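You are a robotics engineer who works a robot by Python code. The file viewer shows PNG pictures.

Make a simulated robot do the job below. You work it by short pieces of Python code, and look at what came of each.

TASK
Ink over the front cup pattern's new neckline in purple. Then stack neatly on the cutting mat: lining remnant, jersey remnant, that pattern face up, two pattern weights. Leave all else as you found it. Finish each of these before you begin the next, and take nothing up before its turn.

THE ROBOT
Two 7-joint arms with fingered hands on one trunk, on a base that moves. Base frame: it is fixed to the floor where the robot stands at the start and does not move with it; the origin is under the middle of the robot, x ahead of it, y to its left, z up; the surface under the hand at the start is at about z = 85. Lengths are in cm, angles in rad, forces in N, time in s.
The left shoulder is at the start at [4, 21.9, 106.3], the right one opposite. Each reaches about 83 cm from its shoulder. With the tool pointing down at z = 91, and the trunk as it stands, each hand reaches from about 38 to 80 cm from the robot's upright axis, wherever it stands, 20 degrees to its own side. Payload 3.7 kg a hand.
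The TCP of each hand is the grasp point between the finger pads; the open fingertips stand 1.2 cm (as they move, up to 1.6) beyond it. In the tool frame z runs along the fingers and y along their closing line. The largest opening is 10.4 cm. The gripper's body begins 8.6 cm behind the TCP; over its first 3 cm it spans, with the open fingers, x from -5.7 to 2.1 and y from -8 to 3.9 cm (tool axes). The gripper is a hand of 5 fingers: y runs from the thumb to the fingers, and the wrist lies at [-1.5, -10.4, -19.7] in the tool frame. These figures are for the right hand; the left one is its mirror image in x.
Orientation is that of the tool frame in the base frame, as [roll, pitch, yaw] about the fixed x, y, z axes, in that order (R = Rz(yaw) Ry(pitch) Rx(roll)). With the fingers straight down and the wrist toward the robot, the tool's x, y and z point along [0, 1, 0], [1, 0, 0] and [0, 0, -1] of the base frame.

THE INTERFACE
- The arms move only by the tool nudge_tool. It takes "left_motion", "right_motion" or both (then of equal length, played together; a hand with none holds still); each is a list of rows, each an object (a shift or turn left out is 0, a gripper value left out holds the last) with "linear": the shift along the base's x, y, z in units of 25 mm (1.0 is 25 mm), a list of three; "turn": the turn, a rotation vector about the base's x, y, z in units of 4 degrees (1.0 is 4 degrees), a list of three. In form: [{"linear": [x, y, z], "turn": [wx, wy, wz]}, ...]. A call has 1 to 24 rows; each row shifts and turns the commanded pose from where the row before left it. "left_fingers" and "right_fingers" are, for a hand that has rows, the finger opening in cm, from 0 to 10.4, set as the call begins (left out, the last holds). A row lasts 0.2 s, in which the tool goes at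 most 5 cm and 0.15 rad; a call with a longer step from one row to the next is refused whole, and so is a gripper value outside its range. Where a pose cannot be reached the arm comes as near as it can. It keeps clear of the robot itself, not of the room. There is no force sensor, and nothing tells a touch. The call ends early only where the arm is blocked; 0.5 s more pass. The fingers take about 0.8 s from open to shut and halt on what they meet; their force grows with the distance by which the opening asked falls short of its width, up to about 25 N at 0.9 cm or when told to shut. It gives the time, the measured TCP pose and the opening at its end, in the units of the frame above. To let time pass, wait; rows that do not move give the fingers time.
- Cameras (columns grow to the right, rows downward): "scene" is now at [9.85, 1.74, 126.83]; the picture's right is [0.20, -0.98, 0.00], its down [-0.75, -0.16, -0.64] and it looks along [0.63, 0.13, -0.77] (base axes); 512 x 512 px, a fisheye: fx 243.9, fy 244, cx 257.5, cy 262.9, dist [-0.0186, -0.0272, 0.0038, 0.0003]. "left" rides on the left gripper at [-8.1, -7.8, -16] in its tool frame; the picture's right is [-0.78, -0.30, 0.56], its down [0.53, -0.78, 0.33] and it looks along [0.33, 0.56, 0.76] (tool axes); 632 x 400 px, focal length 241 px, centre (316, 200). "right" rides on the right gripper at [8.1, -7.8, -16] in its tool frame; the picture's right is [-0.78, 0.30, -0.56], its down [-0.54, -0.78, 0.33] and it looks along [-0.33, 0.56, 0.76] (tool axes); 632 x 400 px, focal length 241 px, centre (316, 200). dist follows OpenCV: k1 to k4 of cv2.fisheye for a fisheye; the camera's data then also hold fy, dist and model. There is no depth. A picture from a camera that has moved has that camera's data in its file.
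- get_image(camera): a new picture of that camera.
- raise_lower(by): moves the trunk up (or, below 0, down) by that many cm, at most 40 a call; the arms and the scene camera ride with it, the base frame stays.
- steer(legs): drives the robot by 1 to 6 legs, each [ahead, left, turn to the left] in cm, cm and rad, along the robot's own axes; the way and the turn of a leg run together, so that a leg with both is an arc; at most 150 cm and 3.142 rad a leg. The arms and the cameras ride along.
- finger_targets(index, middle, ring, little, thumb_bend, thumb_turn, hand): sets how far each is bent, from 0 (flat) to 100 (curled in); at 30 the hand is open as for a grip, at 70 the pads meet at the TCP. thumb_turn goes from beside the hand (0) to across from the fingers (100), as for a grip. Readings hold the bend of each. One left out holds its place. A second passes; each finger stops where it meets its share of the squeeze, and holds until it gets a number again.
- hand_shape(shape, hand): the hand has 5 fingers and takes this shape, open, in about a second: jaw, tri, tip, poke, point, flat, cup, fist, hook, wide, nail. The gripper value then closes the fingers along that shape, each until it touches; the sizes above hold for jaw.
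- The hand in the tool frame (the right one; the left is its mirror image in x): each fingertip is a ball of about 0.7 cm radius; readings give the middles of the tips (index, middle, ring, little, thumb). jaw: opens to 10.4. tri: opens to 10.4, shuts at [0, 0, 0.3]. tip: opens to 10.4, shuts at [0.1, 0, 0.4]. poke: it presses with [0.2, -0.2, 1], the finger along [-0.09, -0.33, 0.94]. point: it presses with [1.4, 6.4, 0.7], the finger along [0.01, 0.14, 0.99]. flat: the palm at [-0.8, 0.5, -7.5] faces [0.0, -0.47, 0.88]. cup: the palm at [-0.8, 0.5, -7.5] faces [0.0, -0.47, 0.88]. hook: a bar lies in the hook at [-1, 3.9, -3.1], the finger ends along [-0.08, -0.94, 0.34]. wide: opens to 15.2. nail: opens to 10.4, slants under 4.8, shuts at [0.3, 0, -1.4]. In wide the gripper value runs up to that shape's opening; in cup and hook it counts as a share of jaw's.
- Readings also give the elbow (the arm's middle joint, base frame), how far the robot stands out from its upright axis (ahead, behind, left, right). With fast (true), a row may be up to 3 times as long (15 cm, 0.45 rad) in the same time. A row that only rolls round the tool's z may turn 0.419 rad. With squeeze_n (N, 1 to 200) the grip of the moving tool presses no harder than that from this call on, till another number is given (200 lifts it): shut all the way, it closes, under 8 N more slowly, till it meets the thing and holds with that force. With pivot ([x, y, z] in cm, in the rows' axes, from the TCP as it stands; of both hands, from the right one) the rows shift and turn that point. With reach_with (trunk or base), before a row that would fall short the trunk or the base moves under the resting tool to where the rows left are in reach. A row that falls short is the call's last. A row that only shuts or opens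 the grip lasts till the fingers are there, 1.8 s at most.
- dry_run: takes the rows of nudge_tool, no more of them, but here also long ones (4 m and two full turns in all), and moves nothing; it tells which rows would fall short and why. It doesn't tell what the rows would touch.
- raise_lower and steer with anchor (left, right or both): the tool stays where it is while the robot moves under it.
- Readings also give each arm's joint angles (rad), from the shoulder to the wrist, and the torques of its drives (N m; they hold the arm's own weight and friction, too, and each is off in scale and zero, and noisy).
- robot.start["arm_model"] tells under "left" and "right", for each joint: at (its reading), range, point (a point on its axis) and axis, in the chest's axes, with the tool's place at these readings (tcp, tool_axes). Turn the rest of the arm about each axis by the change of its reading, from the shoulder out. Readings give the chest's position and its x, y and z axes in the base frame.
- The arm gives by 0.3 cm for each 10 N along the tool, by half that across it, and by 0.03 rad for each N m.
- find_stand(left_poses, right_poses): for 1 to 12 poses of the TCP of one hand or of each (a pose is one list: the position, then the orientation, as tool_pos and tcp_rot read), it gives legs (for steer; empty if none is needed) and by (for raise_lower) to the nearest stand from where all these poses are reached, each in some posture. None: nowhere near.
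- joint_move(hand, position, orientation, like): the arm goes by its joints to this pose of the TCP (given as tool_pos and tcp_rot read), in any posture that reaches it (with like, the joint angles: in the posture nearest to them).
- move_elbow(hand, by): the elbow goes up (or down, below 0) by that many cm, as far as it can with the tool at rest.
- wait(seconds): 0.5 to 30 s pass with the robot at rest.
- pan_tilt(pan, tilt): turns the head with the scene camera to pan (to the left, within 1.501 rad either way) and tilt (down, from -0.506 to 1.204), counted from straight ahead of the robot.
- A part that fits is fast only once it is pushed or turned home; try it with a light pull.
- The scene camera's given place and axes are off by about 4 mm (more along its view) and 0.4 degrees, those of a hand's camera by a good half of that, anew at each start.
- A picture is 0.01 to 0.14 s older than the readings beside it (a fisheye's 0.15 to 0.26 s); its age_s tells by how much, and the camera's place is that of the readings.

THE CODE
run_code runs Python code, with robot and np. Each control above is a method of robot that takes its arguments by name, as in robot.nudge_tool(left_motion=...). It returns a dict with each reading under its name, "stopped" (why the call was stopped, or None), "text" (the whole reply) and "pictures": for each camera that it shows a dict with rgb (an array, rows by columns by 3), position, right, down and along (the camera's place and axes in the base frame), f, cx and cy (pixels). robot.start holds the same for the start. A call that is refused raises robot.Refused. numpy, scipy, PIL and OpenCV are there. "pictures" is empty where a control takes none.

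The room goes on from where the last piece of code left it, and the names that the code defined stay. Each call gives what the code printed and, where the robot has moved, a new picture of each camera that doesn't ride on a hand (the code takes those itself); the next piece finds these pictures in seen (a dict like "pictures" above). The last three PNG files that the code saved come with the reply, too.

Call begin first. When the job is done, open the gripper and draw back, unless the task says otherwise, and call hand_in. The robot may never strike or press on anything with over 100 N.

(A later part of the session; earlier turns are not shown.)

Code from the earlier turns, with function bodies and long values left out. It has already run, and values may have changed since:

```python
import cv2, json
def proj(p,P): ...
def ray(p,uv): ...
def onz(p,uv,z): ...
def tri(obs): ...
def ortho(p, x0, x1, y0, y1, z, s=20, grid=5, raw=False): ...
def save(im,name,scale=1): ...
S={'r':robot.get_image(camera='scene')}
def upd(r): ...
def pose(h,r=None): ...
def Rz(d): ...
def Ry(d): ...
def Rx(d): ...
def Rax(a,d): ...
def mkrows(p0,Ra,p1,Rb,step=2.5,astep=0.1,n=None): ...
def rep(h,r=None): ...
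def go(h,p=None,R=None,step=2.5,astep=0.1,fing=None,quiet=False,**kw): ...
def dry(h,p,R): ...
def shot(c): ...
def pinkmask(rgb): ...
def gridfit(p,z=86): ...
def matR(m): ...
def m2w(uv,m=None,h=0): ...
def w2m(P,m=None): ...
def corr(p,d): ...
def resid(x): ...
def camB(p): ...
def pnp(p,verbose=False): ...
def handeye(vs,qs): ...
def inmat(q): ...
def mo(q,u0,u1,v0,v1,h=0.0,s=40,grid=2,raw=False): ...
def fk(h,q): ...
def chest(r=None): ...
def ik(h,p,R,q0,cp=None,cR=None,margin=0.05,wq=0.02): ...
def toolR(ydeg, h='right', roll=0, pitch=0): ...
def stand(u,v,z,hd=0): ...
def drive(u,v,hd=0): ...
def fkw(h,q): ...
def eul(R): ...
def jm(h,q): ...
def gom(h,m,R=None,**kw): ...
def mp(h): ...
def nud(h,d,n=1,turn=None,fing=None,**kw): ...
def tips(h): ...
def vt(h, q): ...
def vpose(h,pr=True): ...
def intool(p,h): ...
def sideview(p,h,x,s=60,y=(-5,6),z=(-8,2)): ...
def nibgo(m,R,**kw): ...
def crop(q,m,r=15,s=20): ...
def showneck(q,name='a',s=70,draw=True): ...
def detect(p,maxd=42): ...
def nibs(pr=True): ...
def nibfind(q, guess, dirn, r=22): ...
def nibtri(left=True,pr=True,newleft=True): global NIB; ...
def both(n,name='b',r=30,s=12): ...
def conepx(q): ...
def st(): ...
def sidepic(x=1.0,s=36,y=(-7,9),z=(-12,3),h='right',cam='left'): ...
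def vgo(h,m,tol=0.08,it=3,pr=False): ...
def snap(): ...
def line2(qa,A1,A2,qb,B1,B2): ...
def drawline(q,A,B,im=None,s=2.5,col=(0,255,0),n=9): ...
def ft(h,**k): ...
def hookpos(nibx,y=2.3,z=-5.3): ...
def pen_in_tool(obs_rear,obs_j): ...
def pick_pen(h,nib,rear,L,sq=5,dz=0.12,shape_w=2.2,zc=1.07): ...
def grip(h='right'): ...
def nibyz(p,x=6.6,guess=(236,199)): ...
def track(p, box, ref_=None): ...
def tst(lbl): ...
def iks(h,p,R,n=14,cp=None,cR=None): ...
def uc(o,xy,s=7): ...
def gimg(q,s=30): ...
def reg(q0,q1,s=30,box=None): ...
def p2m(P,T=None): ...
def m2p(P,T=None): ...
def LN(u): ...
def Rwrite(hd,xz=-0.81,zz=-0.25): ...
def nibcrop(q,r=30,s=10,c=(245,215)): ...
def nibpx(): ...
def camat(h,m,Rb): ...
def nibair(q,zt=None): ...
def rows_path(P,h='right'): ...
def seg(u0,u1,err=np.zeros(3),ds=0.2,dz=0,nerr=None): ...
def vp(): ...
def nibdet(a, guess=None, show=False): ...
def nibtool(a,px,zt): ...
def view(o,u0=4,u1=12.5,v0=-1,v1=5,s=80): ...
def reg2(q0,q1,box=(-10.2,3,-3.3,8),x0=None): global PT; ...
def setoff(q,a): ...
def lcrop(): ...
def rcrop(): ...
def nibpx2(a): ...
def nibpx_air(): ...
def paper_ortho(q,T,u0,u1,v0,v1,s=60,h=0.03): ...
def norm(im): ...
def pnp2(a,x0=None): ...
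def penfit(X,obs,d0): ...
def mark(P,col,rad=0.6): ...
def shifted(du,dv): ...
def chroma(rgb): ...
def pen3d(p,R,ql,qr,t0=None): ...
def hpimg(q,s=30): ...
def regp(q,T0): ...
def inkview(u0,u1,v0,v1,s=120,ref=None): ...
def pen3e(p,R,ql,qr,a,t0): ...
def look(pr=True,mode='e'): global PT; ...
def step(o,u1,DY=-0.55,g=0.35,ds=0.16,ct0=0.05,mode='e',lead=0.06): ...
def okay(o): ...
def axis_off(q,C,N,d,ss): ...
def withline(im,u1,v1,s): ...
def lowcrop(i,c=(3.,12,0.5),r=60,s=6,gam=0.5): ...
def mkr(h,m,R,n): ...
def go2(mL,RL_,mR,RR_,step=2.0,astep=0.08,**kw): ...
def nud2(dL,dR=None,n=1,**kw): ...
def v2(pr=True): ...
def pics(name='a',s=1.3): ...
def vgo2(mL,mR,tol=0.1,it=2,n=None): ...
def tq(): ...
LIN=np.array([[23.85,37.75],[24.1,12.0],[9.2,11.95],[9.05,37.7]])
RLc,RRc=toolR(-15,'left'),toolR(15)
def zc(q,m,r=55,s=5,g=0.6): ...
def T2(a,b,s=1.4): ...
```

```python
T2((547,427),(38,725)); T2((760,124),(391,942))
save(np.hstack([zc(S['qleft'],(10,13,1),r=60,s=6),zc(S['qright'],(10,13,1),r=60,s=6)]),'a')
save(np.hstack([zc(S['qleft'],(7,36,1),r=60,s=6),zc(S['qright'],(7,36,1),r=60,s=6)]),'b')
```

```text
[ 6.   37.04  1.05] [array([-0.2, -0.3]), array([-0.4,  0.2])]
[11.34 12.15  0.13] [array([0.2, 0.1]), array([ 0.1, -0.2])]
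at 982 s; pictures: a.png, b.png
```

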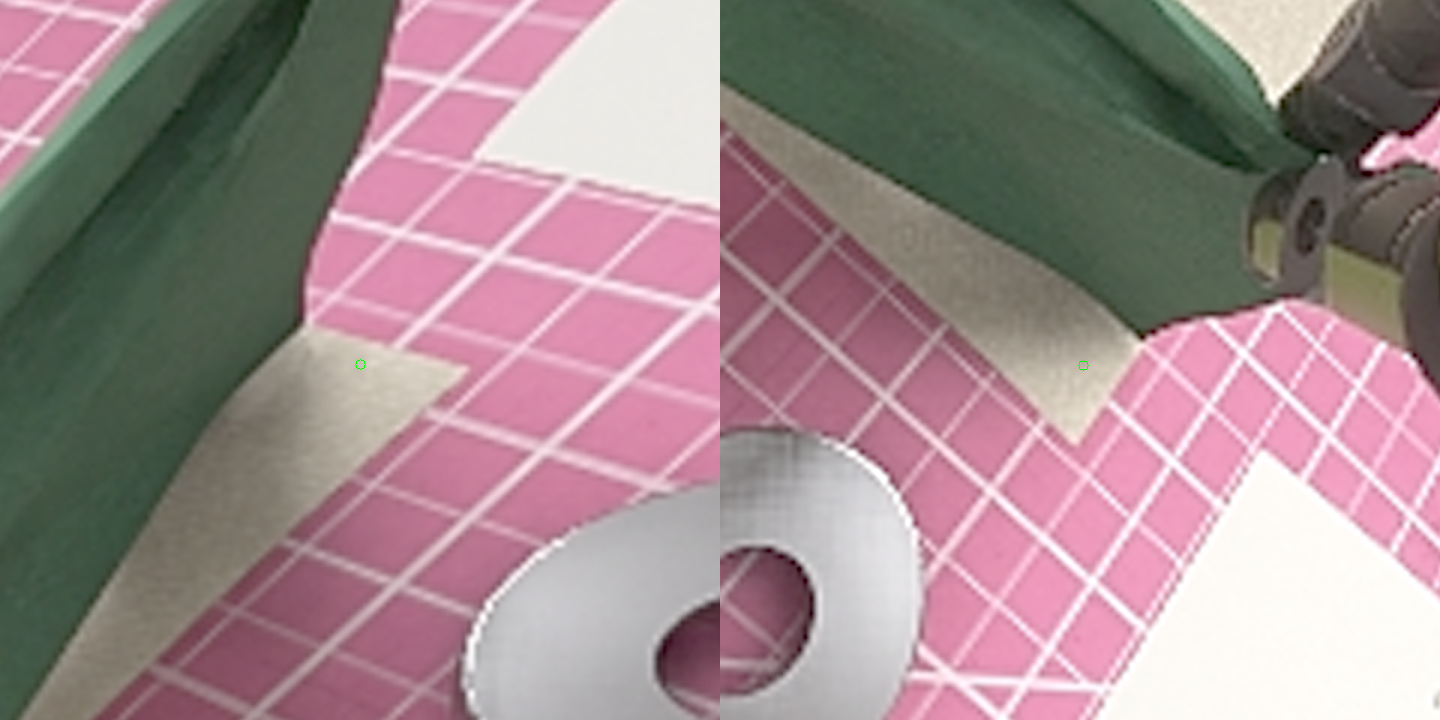

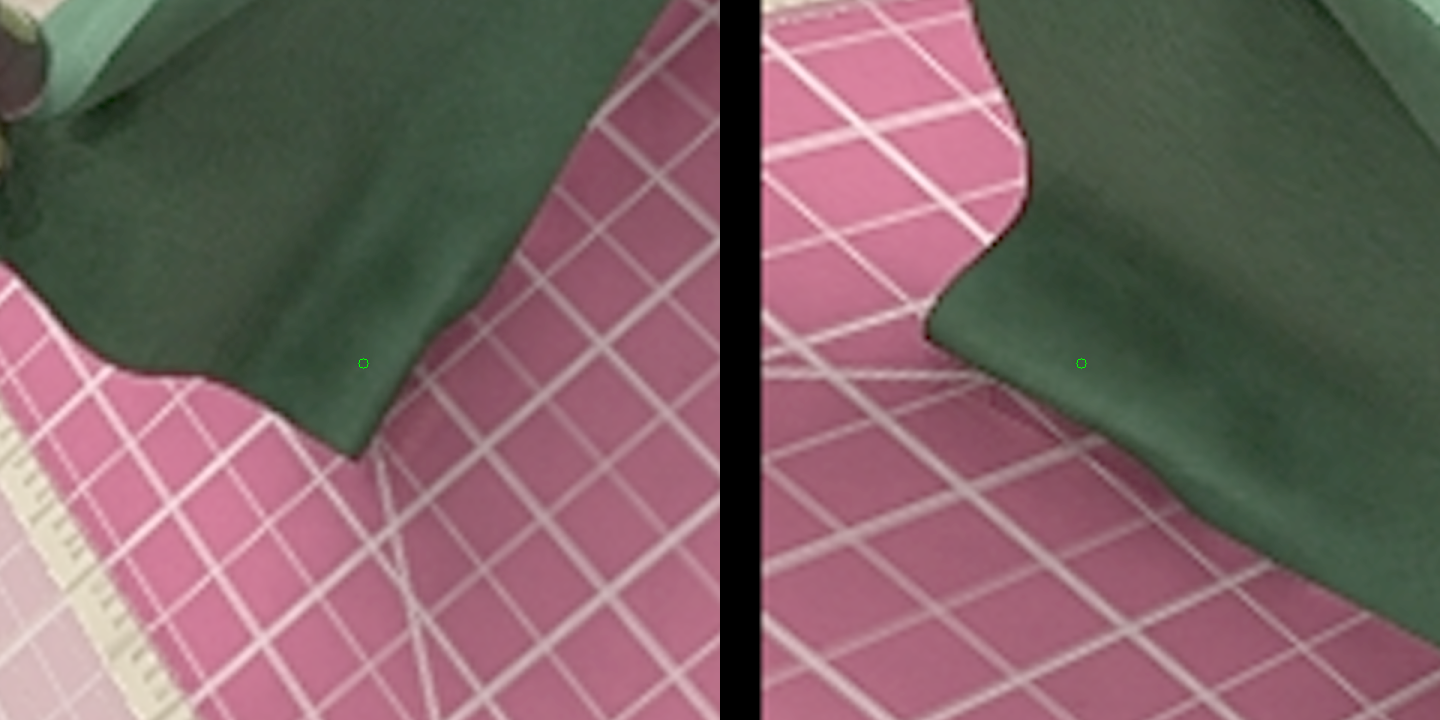

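```python
r=nud2([0,0,2.2],n=5); r=nud2([-2.6,0,0],n=8); upd(robot.wait(seconds=1))
v2(); pics('a',1.4)
```

```text
left vis [ 8.15 36.02 12.71] read [ 8.18 36.11 12.63] n 126 w 0.03 q [0.908, 0.517, -0.737, 1.815, 0.686, -1.552, 0.539] elb h 18.9
right vis [ 8.14 14.95 12.89] read [ 8.25 15.03 13.08] n 136 w 0.0 q [1.101, 0.518, -1.028, 1.791, 0.744, -1.477, 0.784] elb h 23.2
at 993 s; pictures: scene, a.png
```

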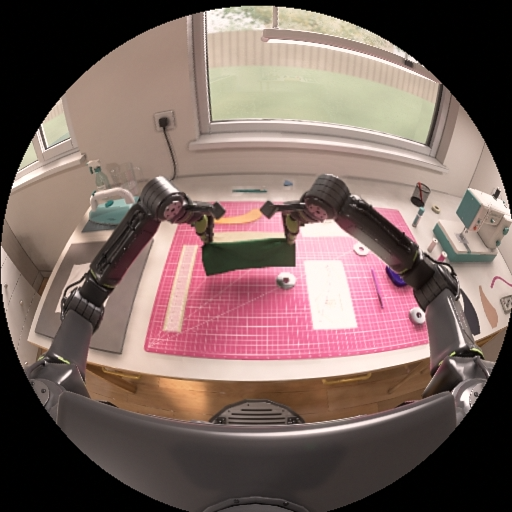

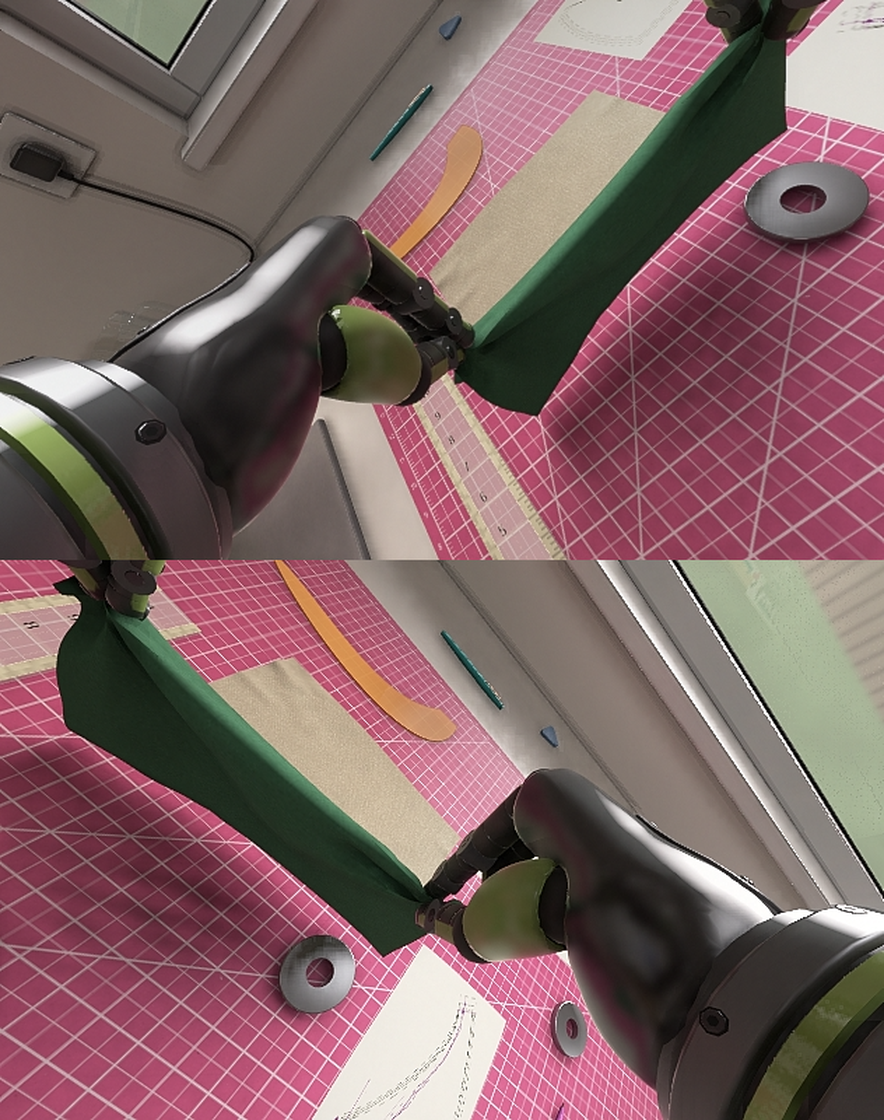

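```python
r=nud2([0.6,0,-1.2],n=4); r=nud2([1.4,0,-0.6],n=5); r=nud2([1.8,0,-0.8],n=6)
v2(); pics('a',1.4)
```

```text
left vis [11.96 36.09 10.24] read [12.03 36.16 10.22] n 164 w 0.03 q [0.929, 0.473, -0.771, 1.634, 0.668, -1.429, 0.469] elb h 19.1
right vis [12.07 14.99 10.29] read [12.35 14.86 10.29] n 163 w 0.0 q [1.094, 0.463, -1.04, 1.604, 0.721, -1.361, 0.696] elb h 22.7
at 1005 s; pictures: scene, a.png
```

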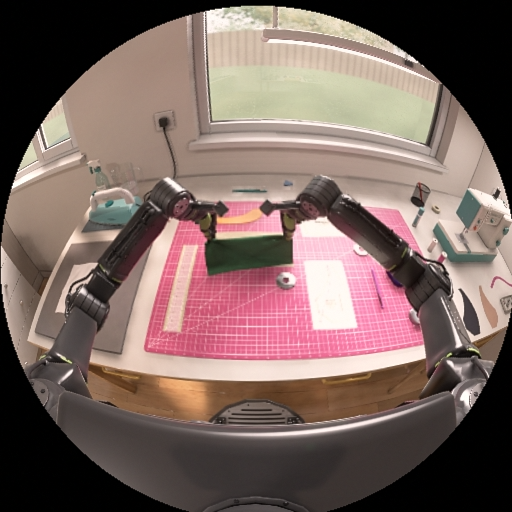

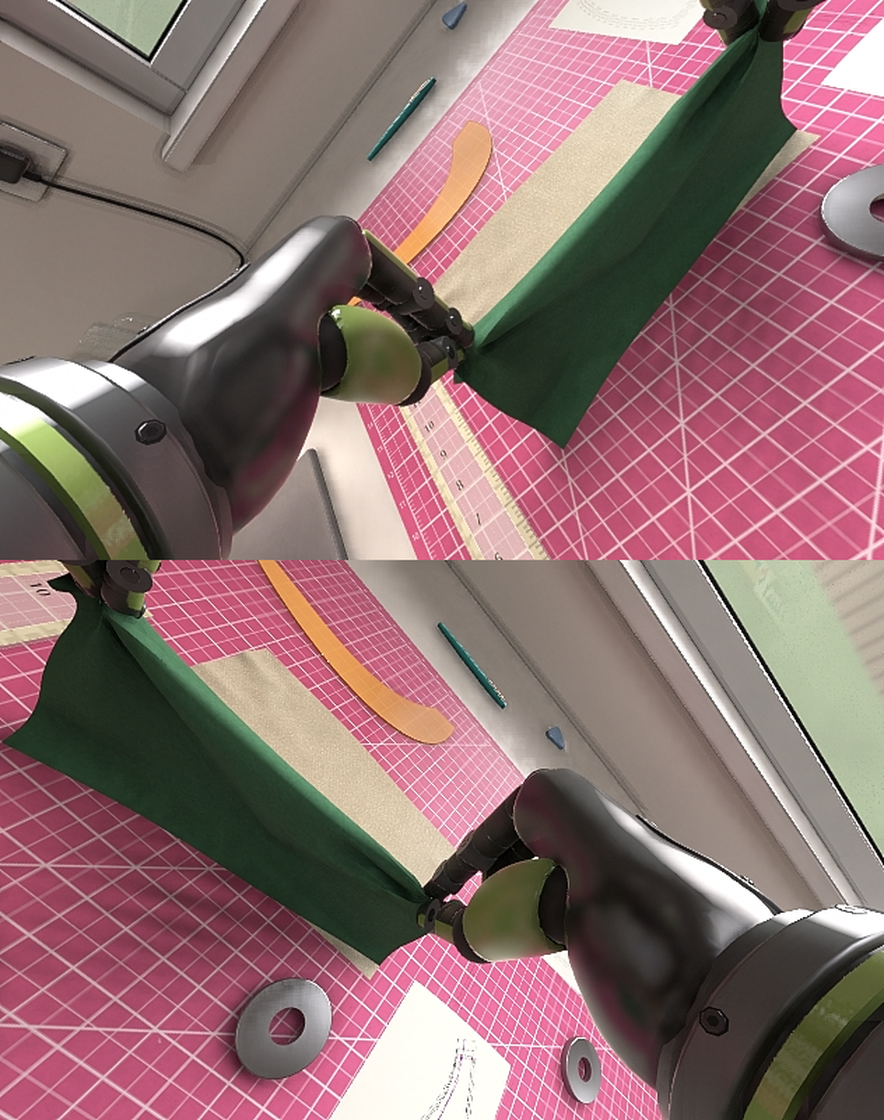

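```python
T2((564,448),(4,742)); T2((798,130),(378,965)); T2((821,136),(371,978))
r=nud2([1.6,0,-2.2],[1.2,0,-2.4],n=8)
v2(); pics('a',1.4)
```

```text
[ 5.56 37.17  0.1 ] [array([-0.3, -0.4]), array([-0.7,  0.3])]
[10.3  12.15  0.24] [array([-0.1, -0. ]), array([-0. ,  0.1])]
[ 9.24 11.93 -0.  ] [array([-1. , -0.5]), array([-0.5,  0.7])]
left vis [13.62 36.03  8.13] read [13.52 36.17  8.19] n 151 w 0.03 q [0.922, 0.445, -0.785, 1.539, 0.649, -1.356, 0.433] elb h 18.8
right vis [13.21 15.    7.82] read [13.31 14.94  7.75] n 169 w 0.0 q [1.065, 0.443, -1.054, 1.534, 0.695, -1.295, 0.672] elb h 21.8
at 1013 s; pictures: scene, a.png
```

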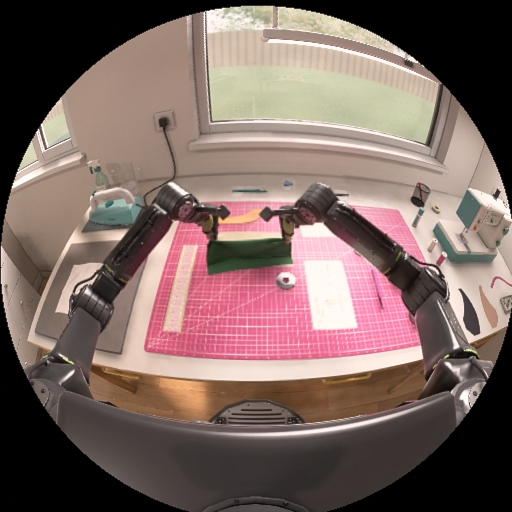

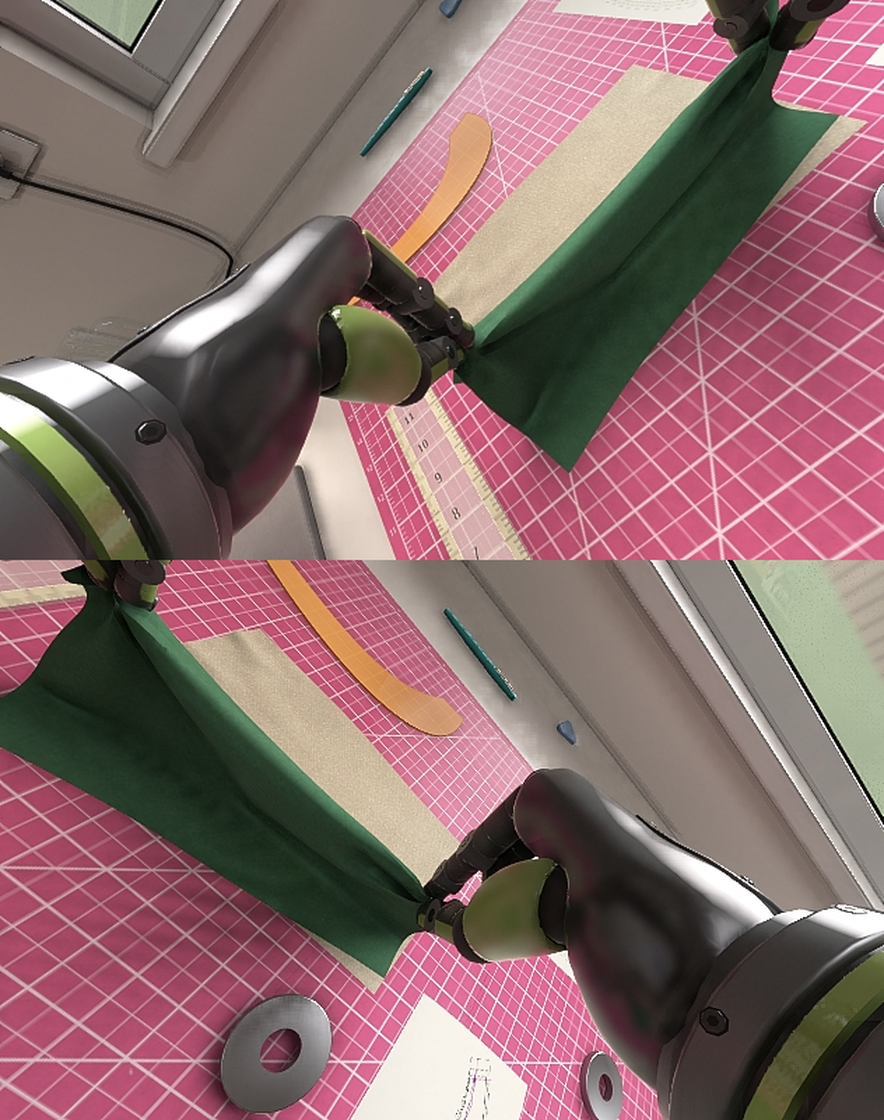

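```python
r=go2((10.5,36.15,12.2),RLc,(10.0,15.0,12.4),RRc,step=0.6)
r=go2((7.2,36.15,13.0),RLc,(6.2,15.0,13.0),RRc,step=0.5); upd(robot.wait(seconds=0.5))
r=nud2([0.6,0,-1.3],n=4); r=nud2([1.4,0,-0.6],n=5); r=nud2([1.8,0,-0.9],n=6)
v2(); pics('a',1.4)
```

```text
left vis [10.86 36.06 10.14] read [10.73 36.11 10.12] n 128 w 0.03 q [0.901, 0.483, -0.761, 1.684, 0.653, -1.45, 0.496] elb h 18.6
right vis [ 9.83 15.04 10.12] read [ 9.99 15.12 10.06] n 151 w 0.0 q [1.061, 0.496, -1.04, 1.703, 0.707, -1.393, 0.737] elb h 21.9
at 1030 s; pictures: scene, a.png
```

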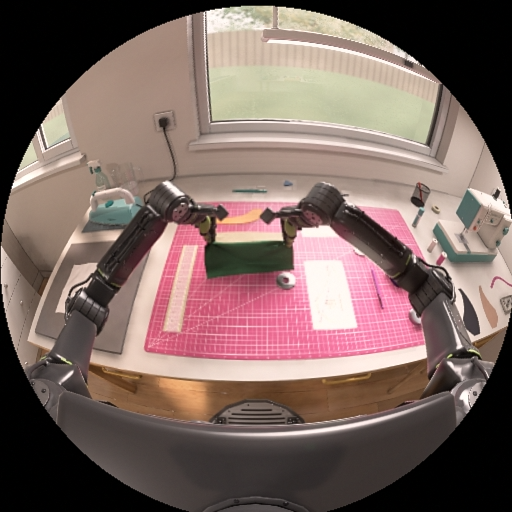

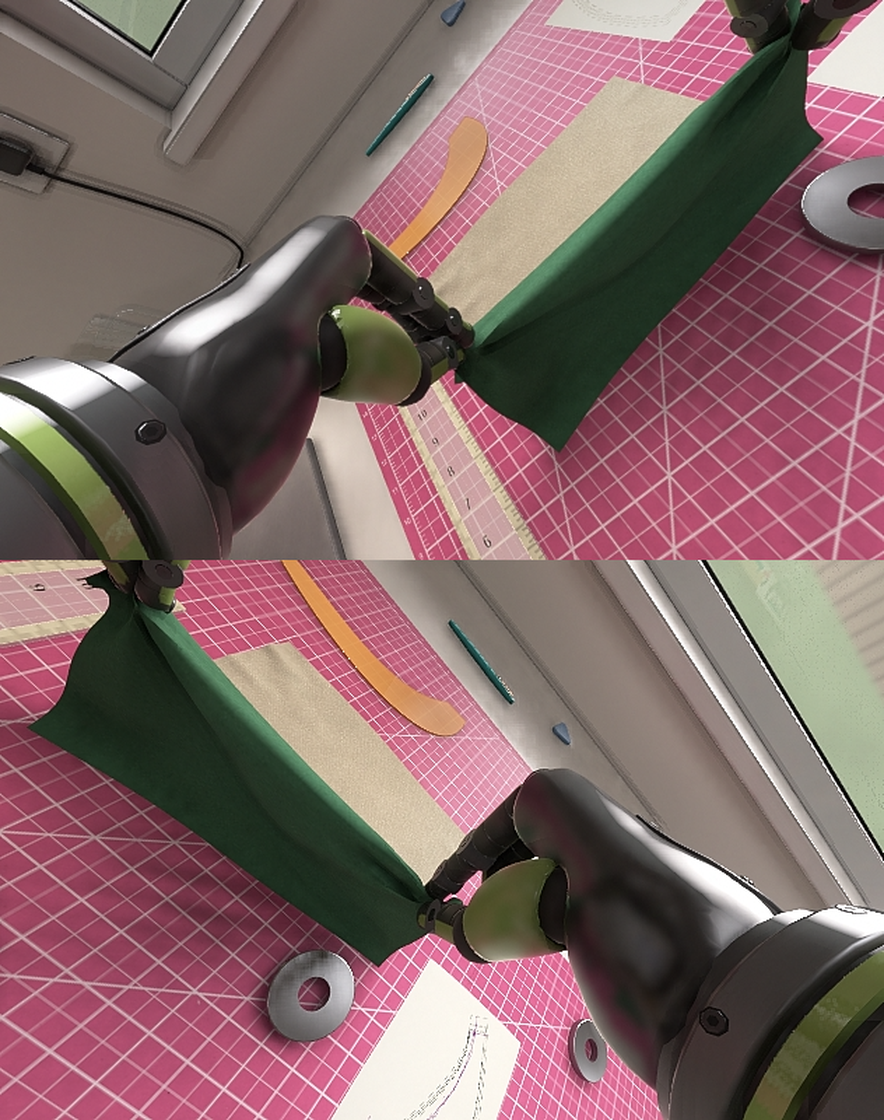

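```python
T2((557,452),(28,727)); T2((824,139),(378,966))
r=go2((14.0,36.0,8.3),RLc,(12.3,15.0,7.8),RRc,step=0.4)
r=go2((17.2,35.9,6.2),RLc,(15.2,14.9,5.6),RRc,step=0.4)
v2(); pics('a',1.4)
```

```text
[ 4.54 37.7  -0.26] [array([0., 0.]), array([ 0., -0.])]
[ 7.95 12.23  0.3 ] [array([-0.1, -0.1]), array([-0.1,  0.1])]
left vis [17.21 35.82  5.92] read [17.15 36.    5.95] n 122 w 0.03 q [0.948, 0.368, -0.785, 1.332, 0.635, -1.244, 0.351] elb h 18.9
right vis [14.88 15.14  5.6 ] read [14.98 15.11  5.56] n 155 w 0.0 q [1.045, 0.407, -1.054, 1.422, 0.688, -1.211, 0.616] elb h 21.3
at 1040 s; pictures: scene, a.png
```

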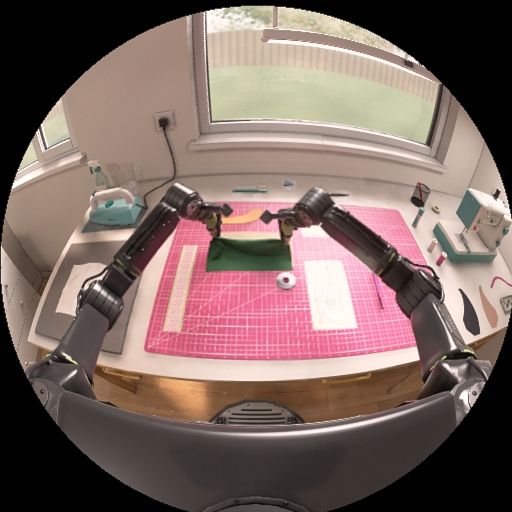

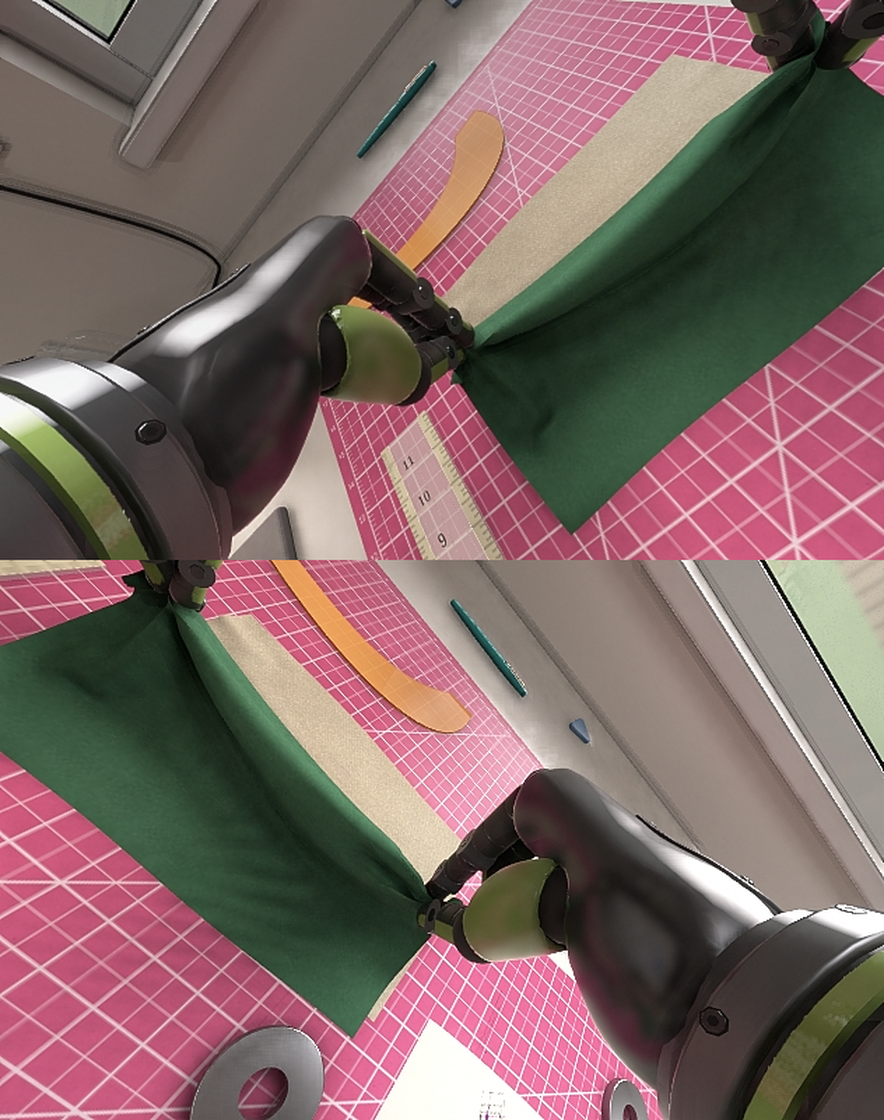

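```python
def ov(im,u0,u1,v0,v1,s,P,col=(255,255,0)):
    pts=np.array([[(v1-p[1])*s,(u1-p[0])*s] for p in P]); cv2.polylines(im,[np.round(pts).astype(np.int32)],True,col,1); return im
def top(q,u0=2,u1=28,v0=7,v1=42,s=26,h=0.05,g=0.7):
    im=np.array(mo(q,u0,u1,v0,v1,h,s=s,grid=2)); im=(255*(im/255.)**g).astype(np.uint8); return ov(im,u0,u1,v0,v1,s,LIN)
save(np.vstack([top(S['qleft']),top(S['qright'])]),'a')
save(np.hstack([zc(S['qleft'],(15,15,4),r=60,s=6),zc(S['qright'],(17,35,4),r=60,s=6)]),'b')
```

```text
at 1040 s; pictures: a.png, b.png
```

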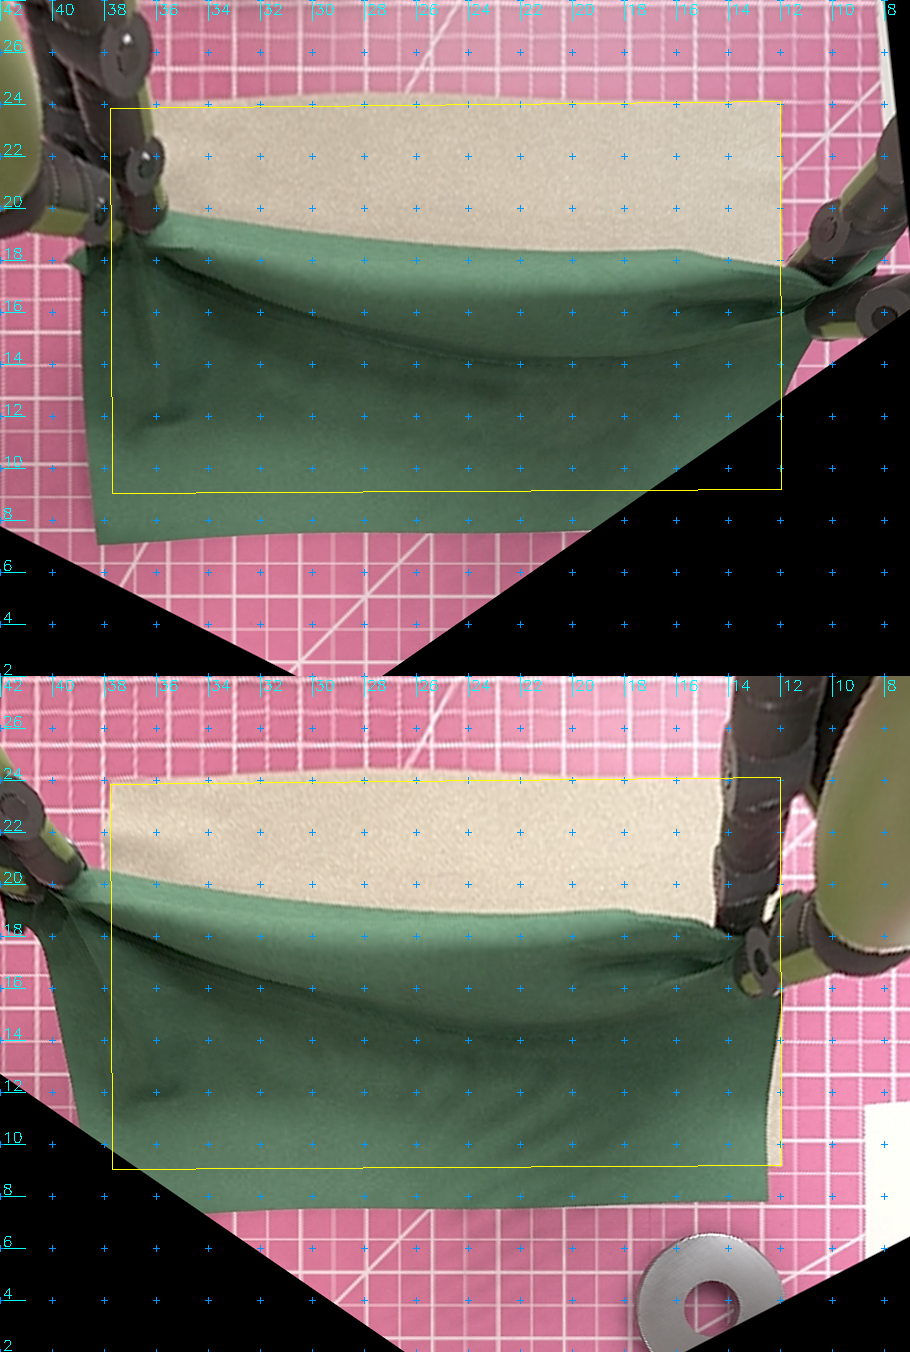

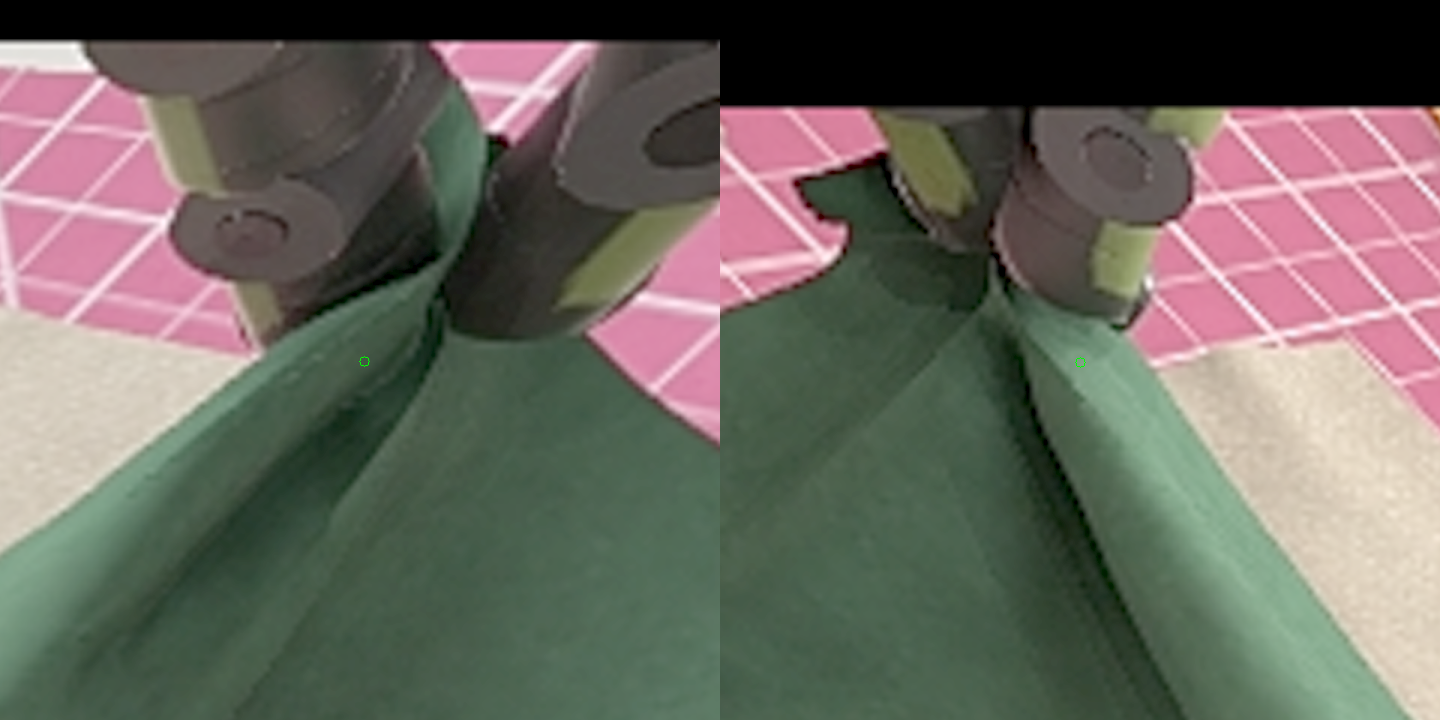

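```python
r=go2((19.3,35.0,4.9),RLc,(17.9,14.1,4.5),RRc,step=0.3)
v2(); pics('b',1.4)
save(np.vstack([top(S['qleft']),top(S['qright'])]),'a')
```

```text
left vis [19.36 34.87  4.98] read [19.44 34.96  4.99] n 148 w 0.03 q [0.986, 0.302, -0.796, 1.189, 0.628, -1.187, 0.309] elb h 19.3
right vis [17.86 14.13  4.59] read [17.88 14.09  4.71] n 172 w 0.0 q [1.086, 0.374, -1.077, 1.265, 0.728, -1.127, 0.546] elb h 22.1
at 1043 s; pictures: scene, b.png, a.png
```

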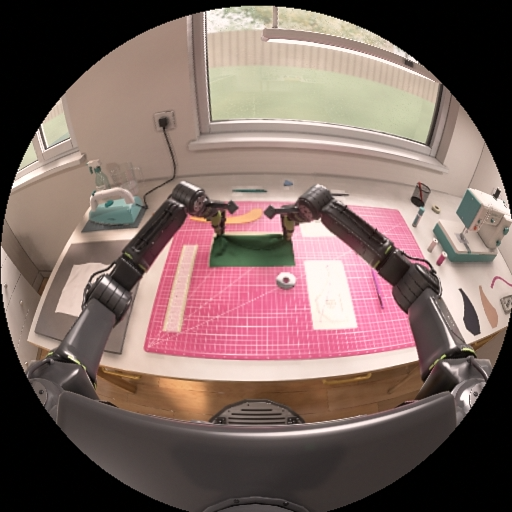

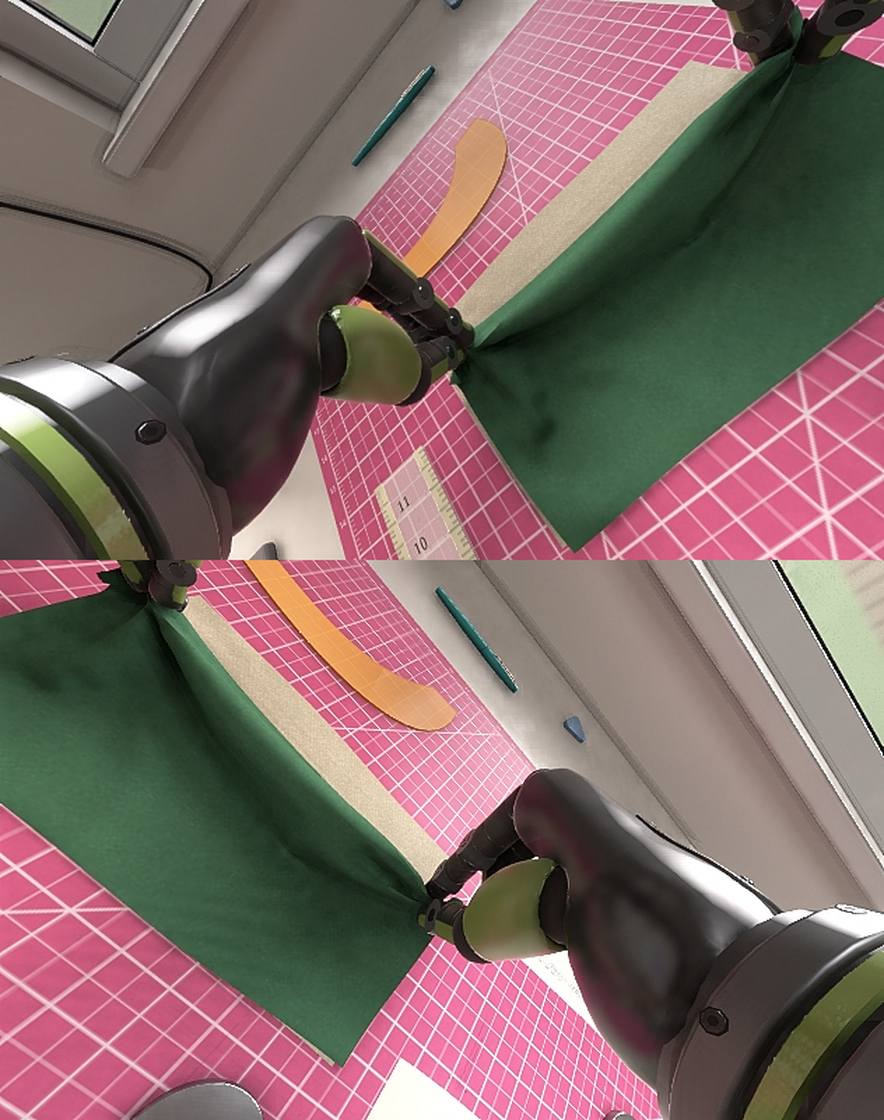

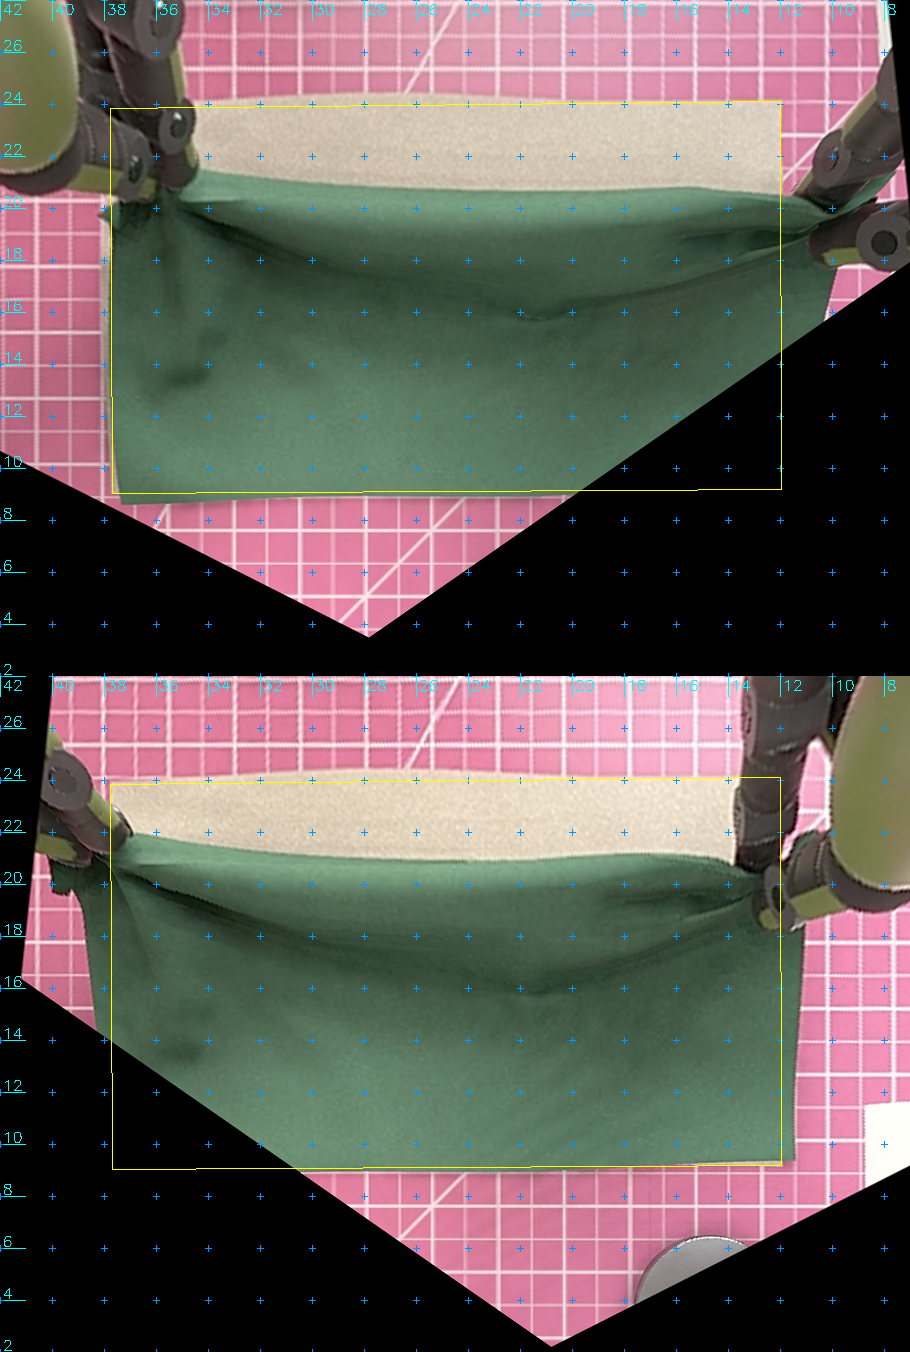

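```python
r=go2((19.9,35.7,4.9),RLc,(17.9,14.7,4.6),RRc,step=0.25)
r=go2((19.6,35.7,2.0),RLc,(17.6,14.7,2.0),RRc,step=0.3)
v2(); pics('b',1.4)
save(np.vstack([top(S['qleft']),top(S['qright'])]),'a')
```

```text
left vis [19.69 35.47  1.96] read [19.71 35.52  1.95] n 113 w 0.03 q [0.963, 0.298, -0.826, 1.119, 0.63, -1.101, 0.291] elb h 18.9
right vis [17.47 14.85  1.97] read [17.56 14.9   1.88] n 144 w 0.0 q [1.042, 0.353, -1.091, 1.237, 0.686, -1.079, 0.56] elb h 20.4
at 1047 s; pictures: scene, b.png, a.png
```

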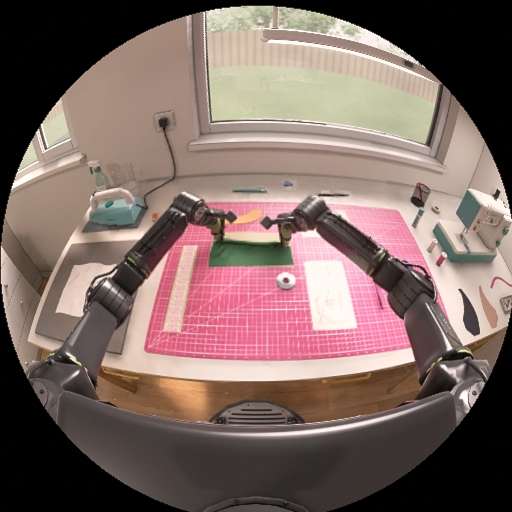

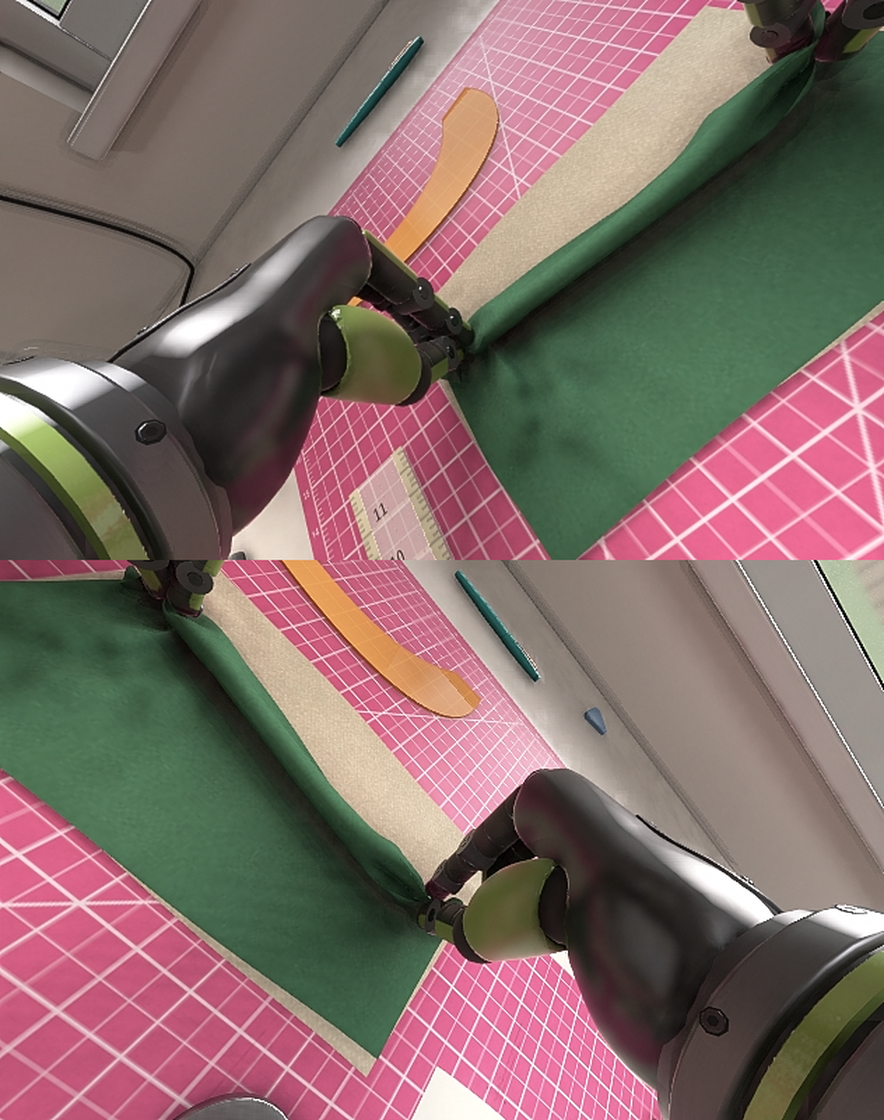

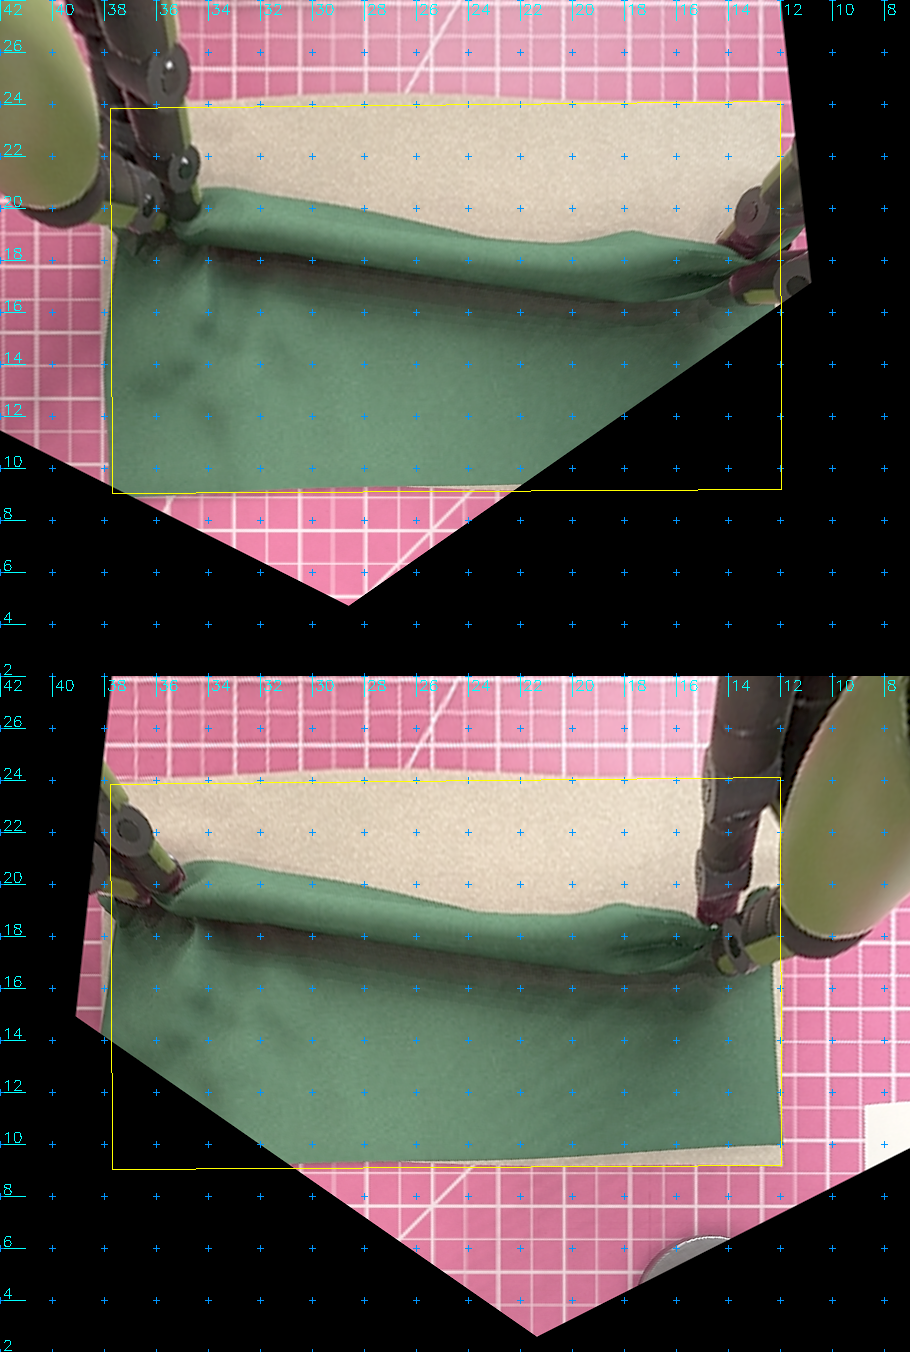

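```python
r=nud2([-2.5,0,0.1],[-2.2,0,0.1],n=10)
v2(); pics('b',1.4)
save(np.vstack([top(S['qleft']),top(S['qright'])]),'a')
```

```text
left vis [17.16 35.58  2.14] read [17.14 35.61  2.12] n 101 w 0.03 q [0.904, 0.356, -0.82, 1.279, 0.606, -1.157, 0.356] elb h 17.7
right vis [15.19 14.83  2.05] read [15.4  14.71  2.01] n 140 w 0.0 q [1.005, 0.401, -1.089, 1.367, 0.653, -1.124, 0.621] elb h 19.8
at 1049 s; pictures: scene, b.png, a.png
```

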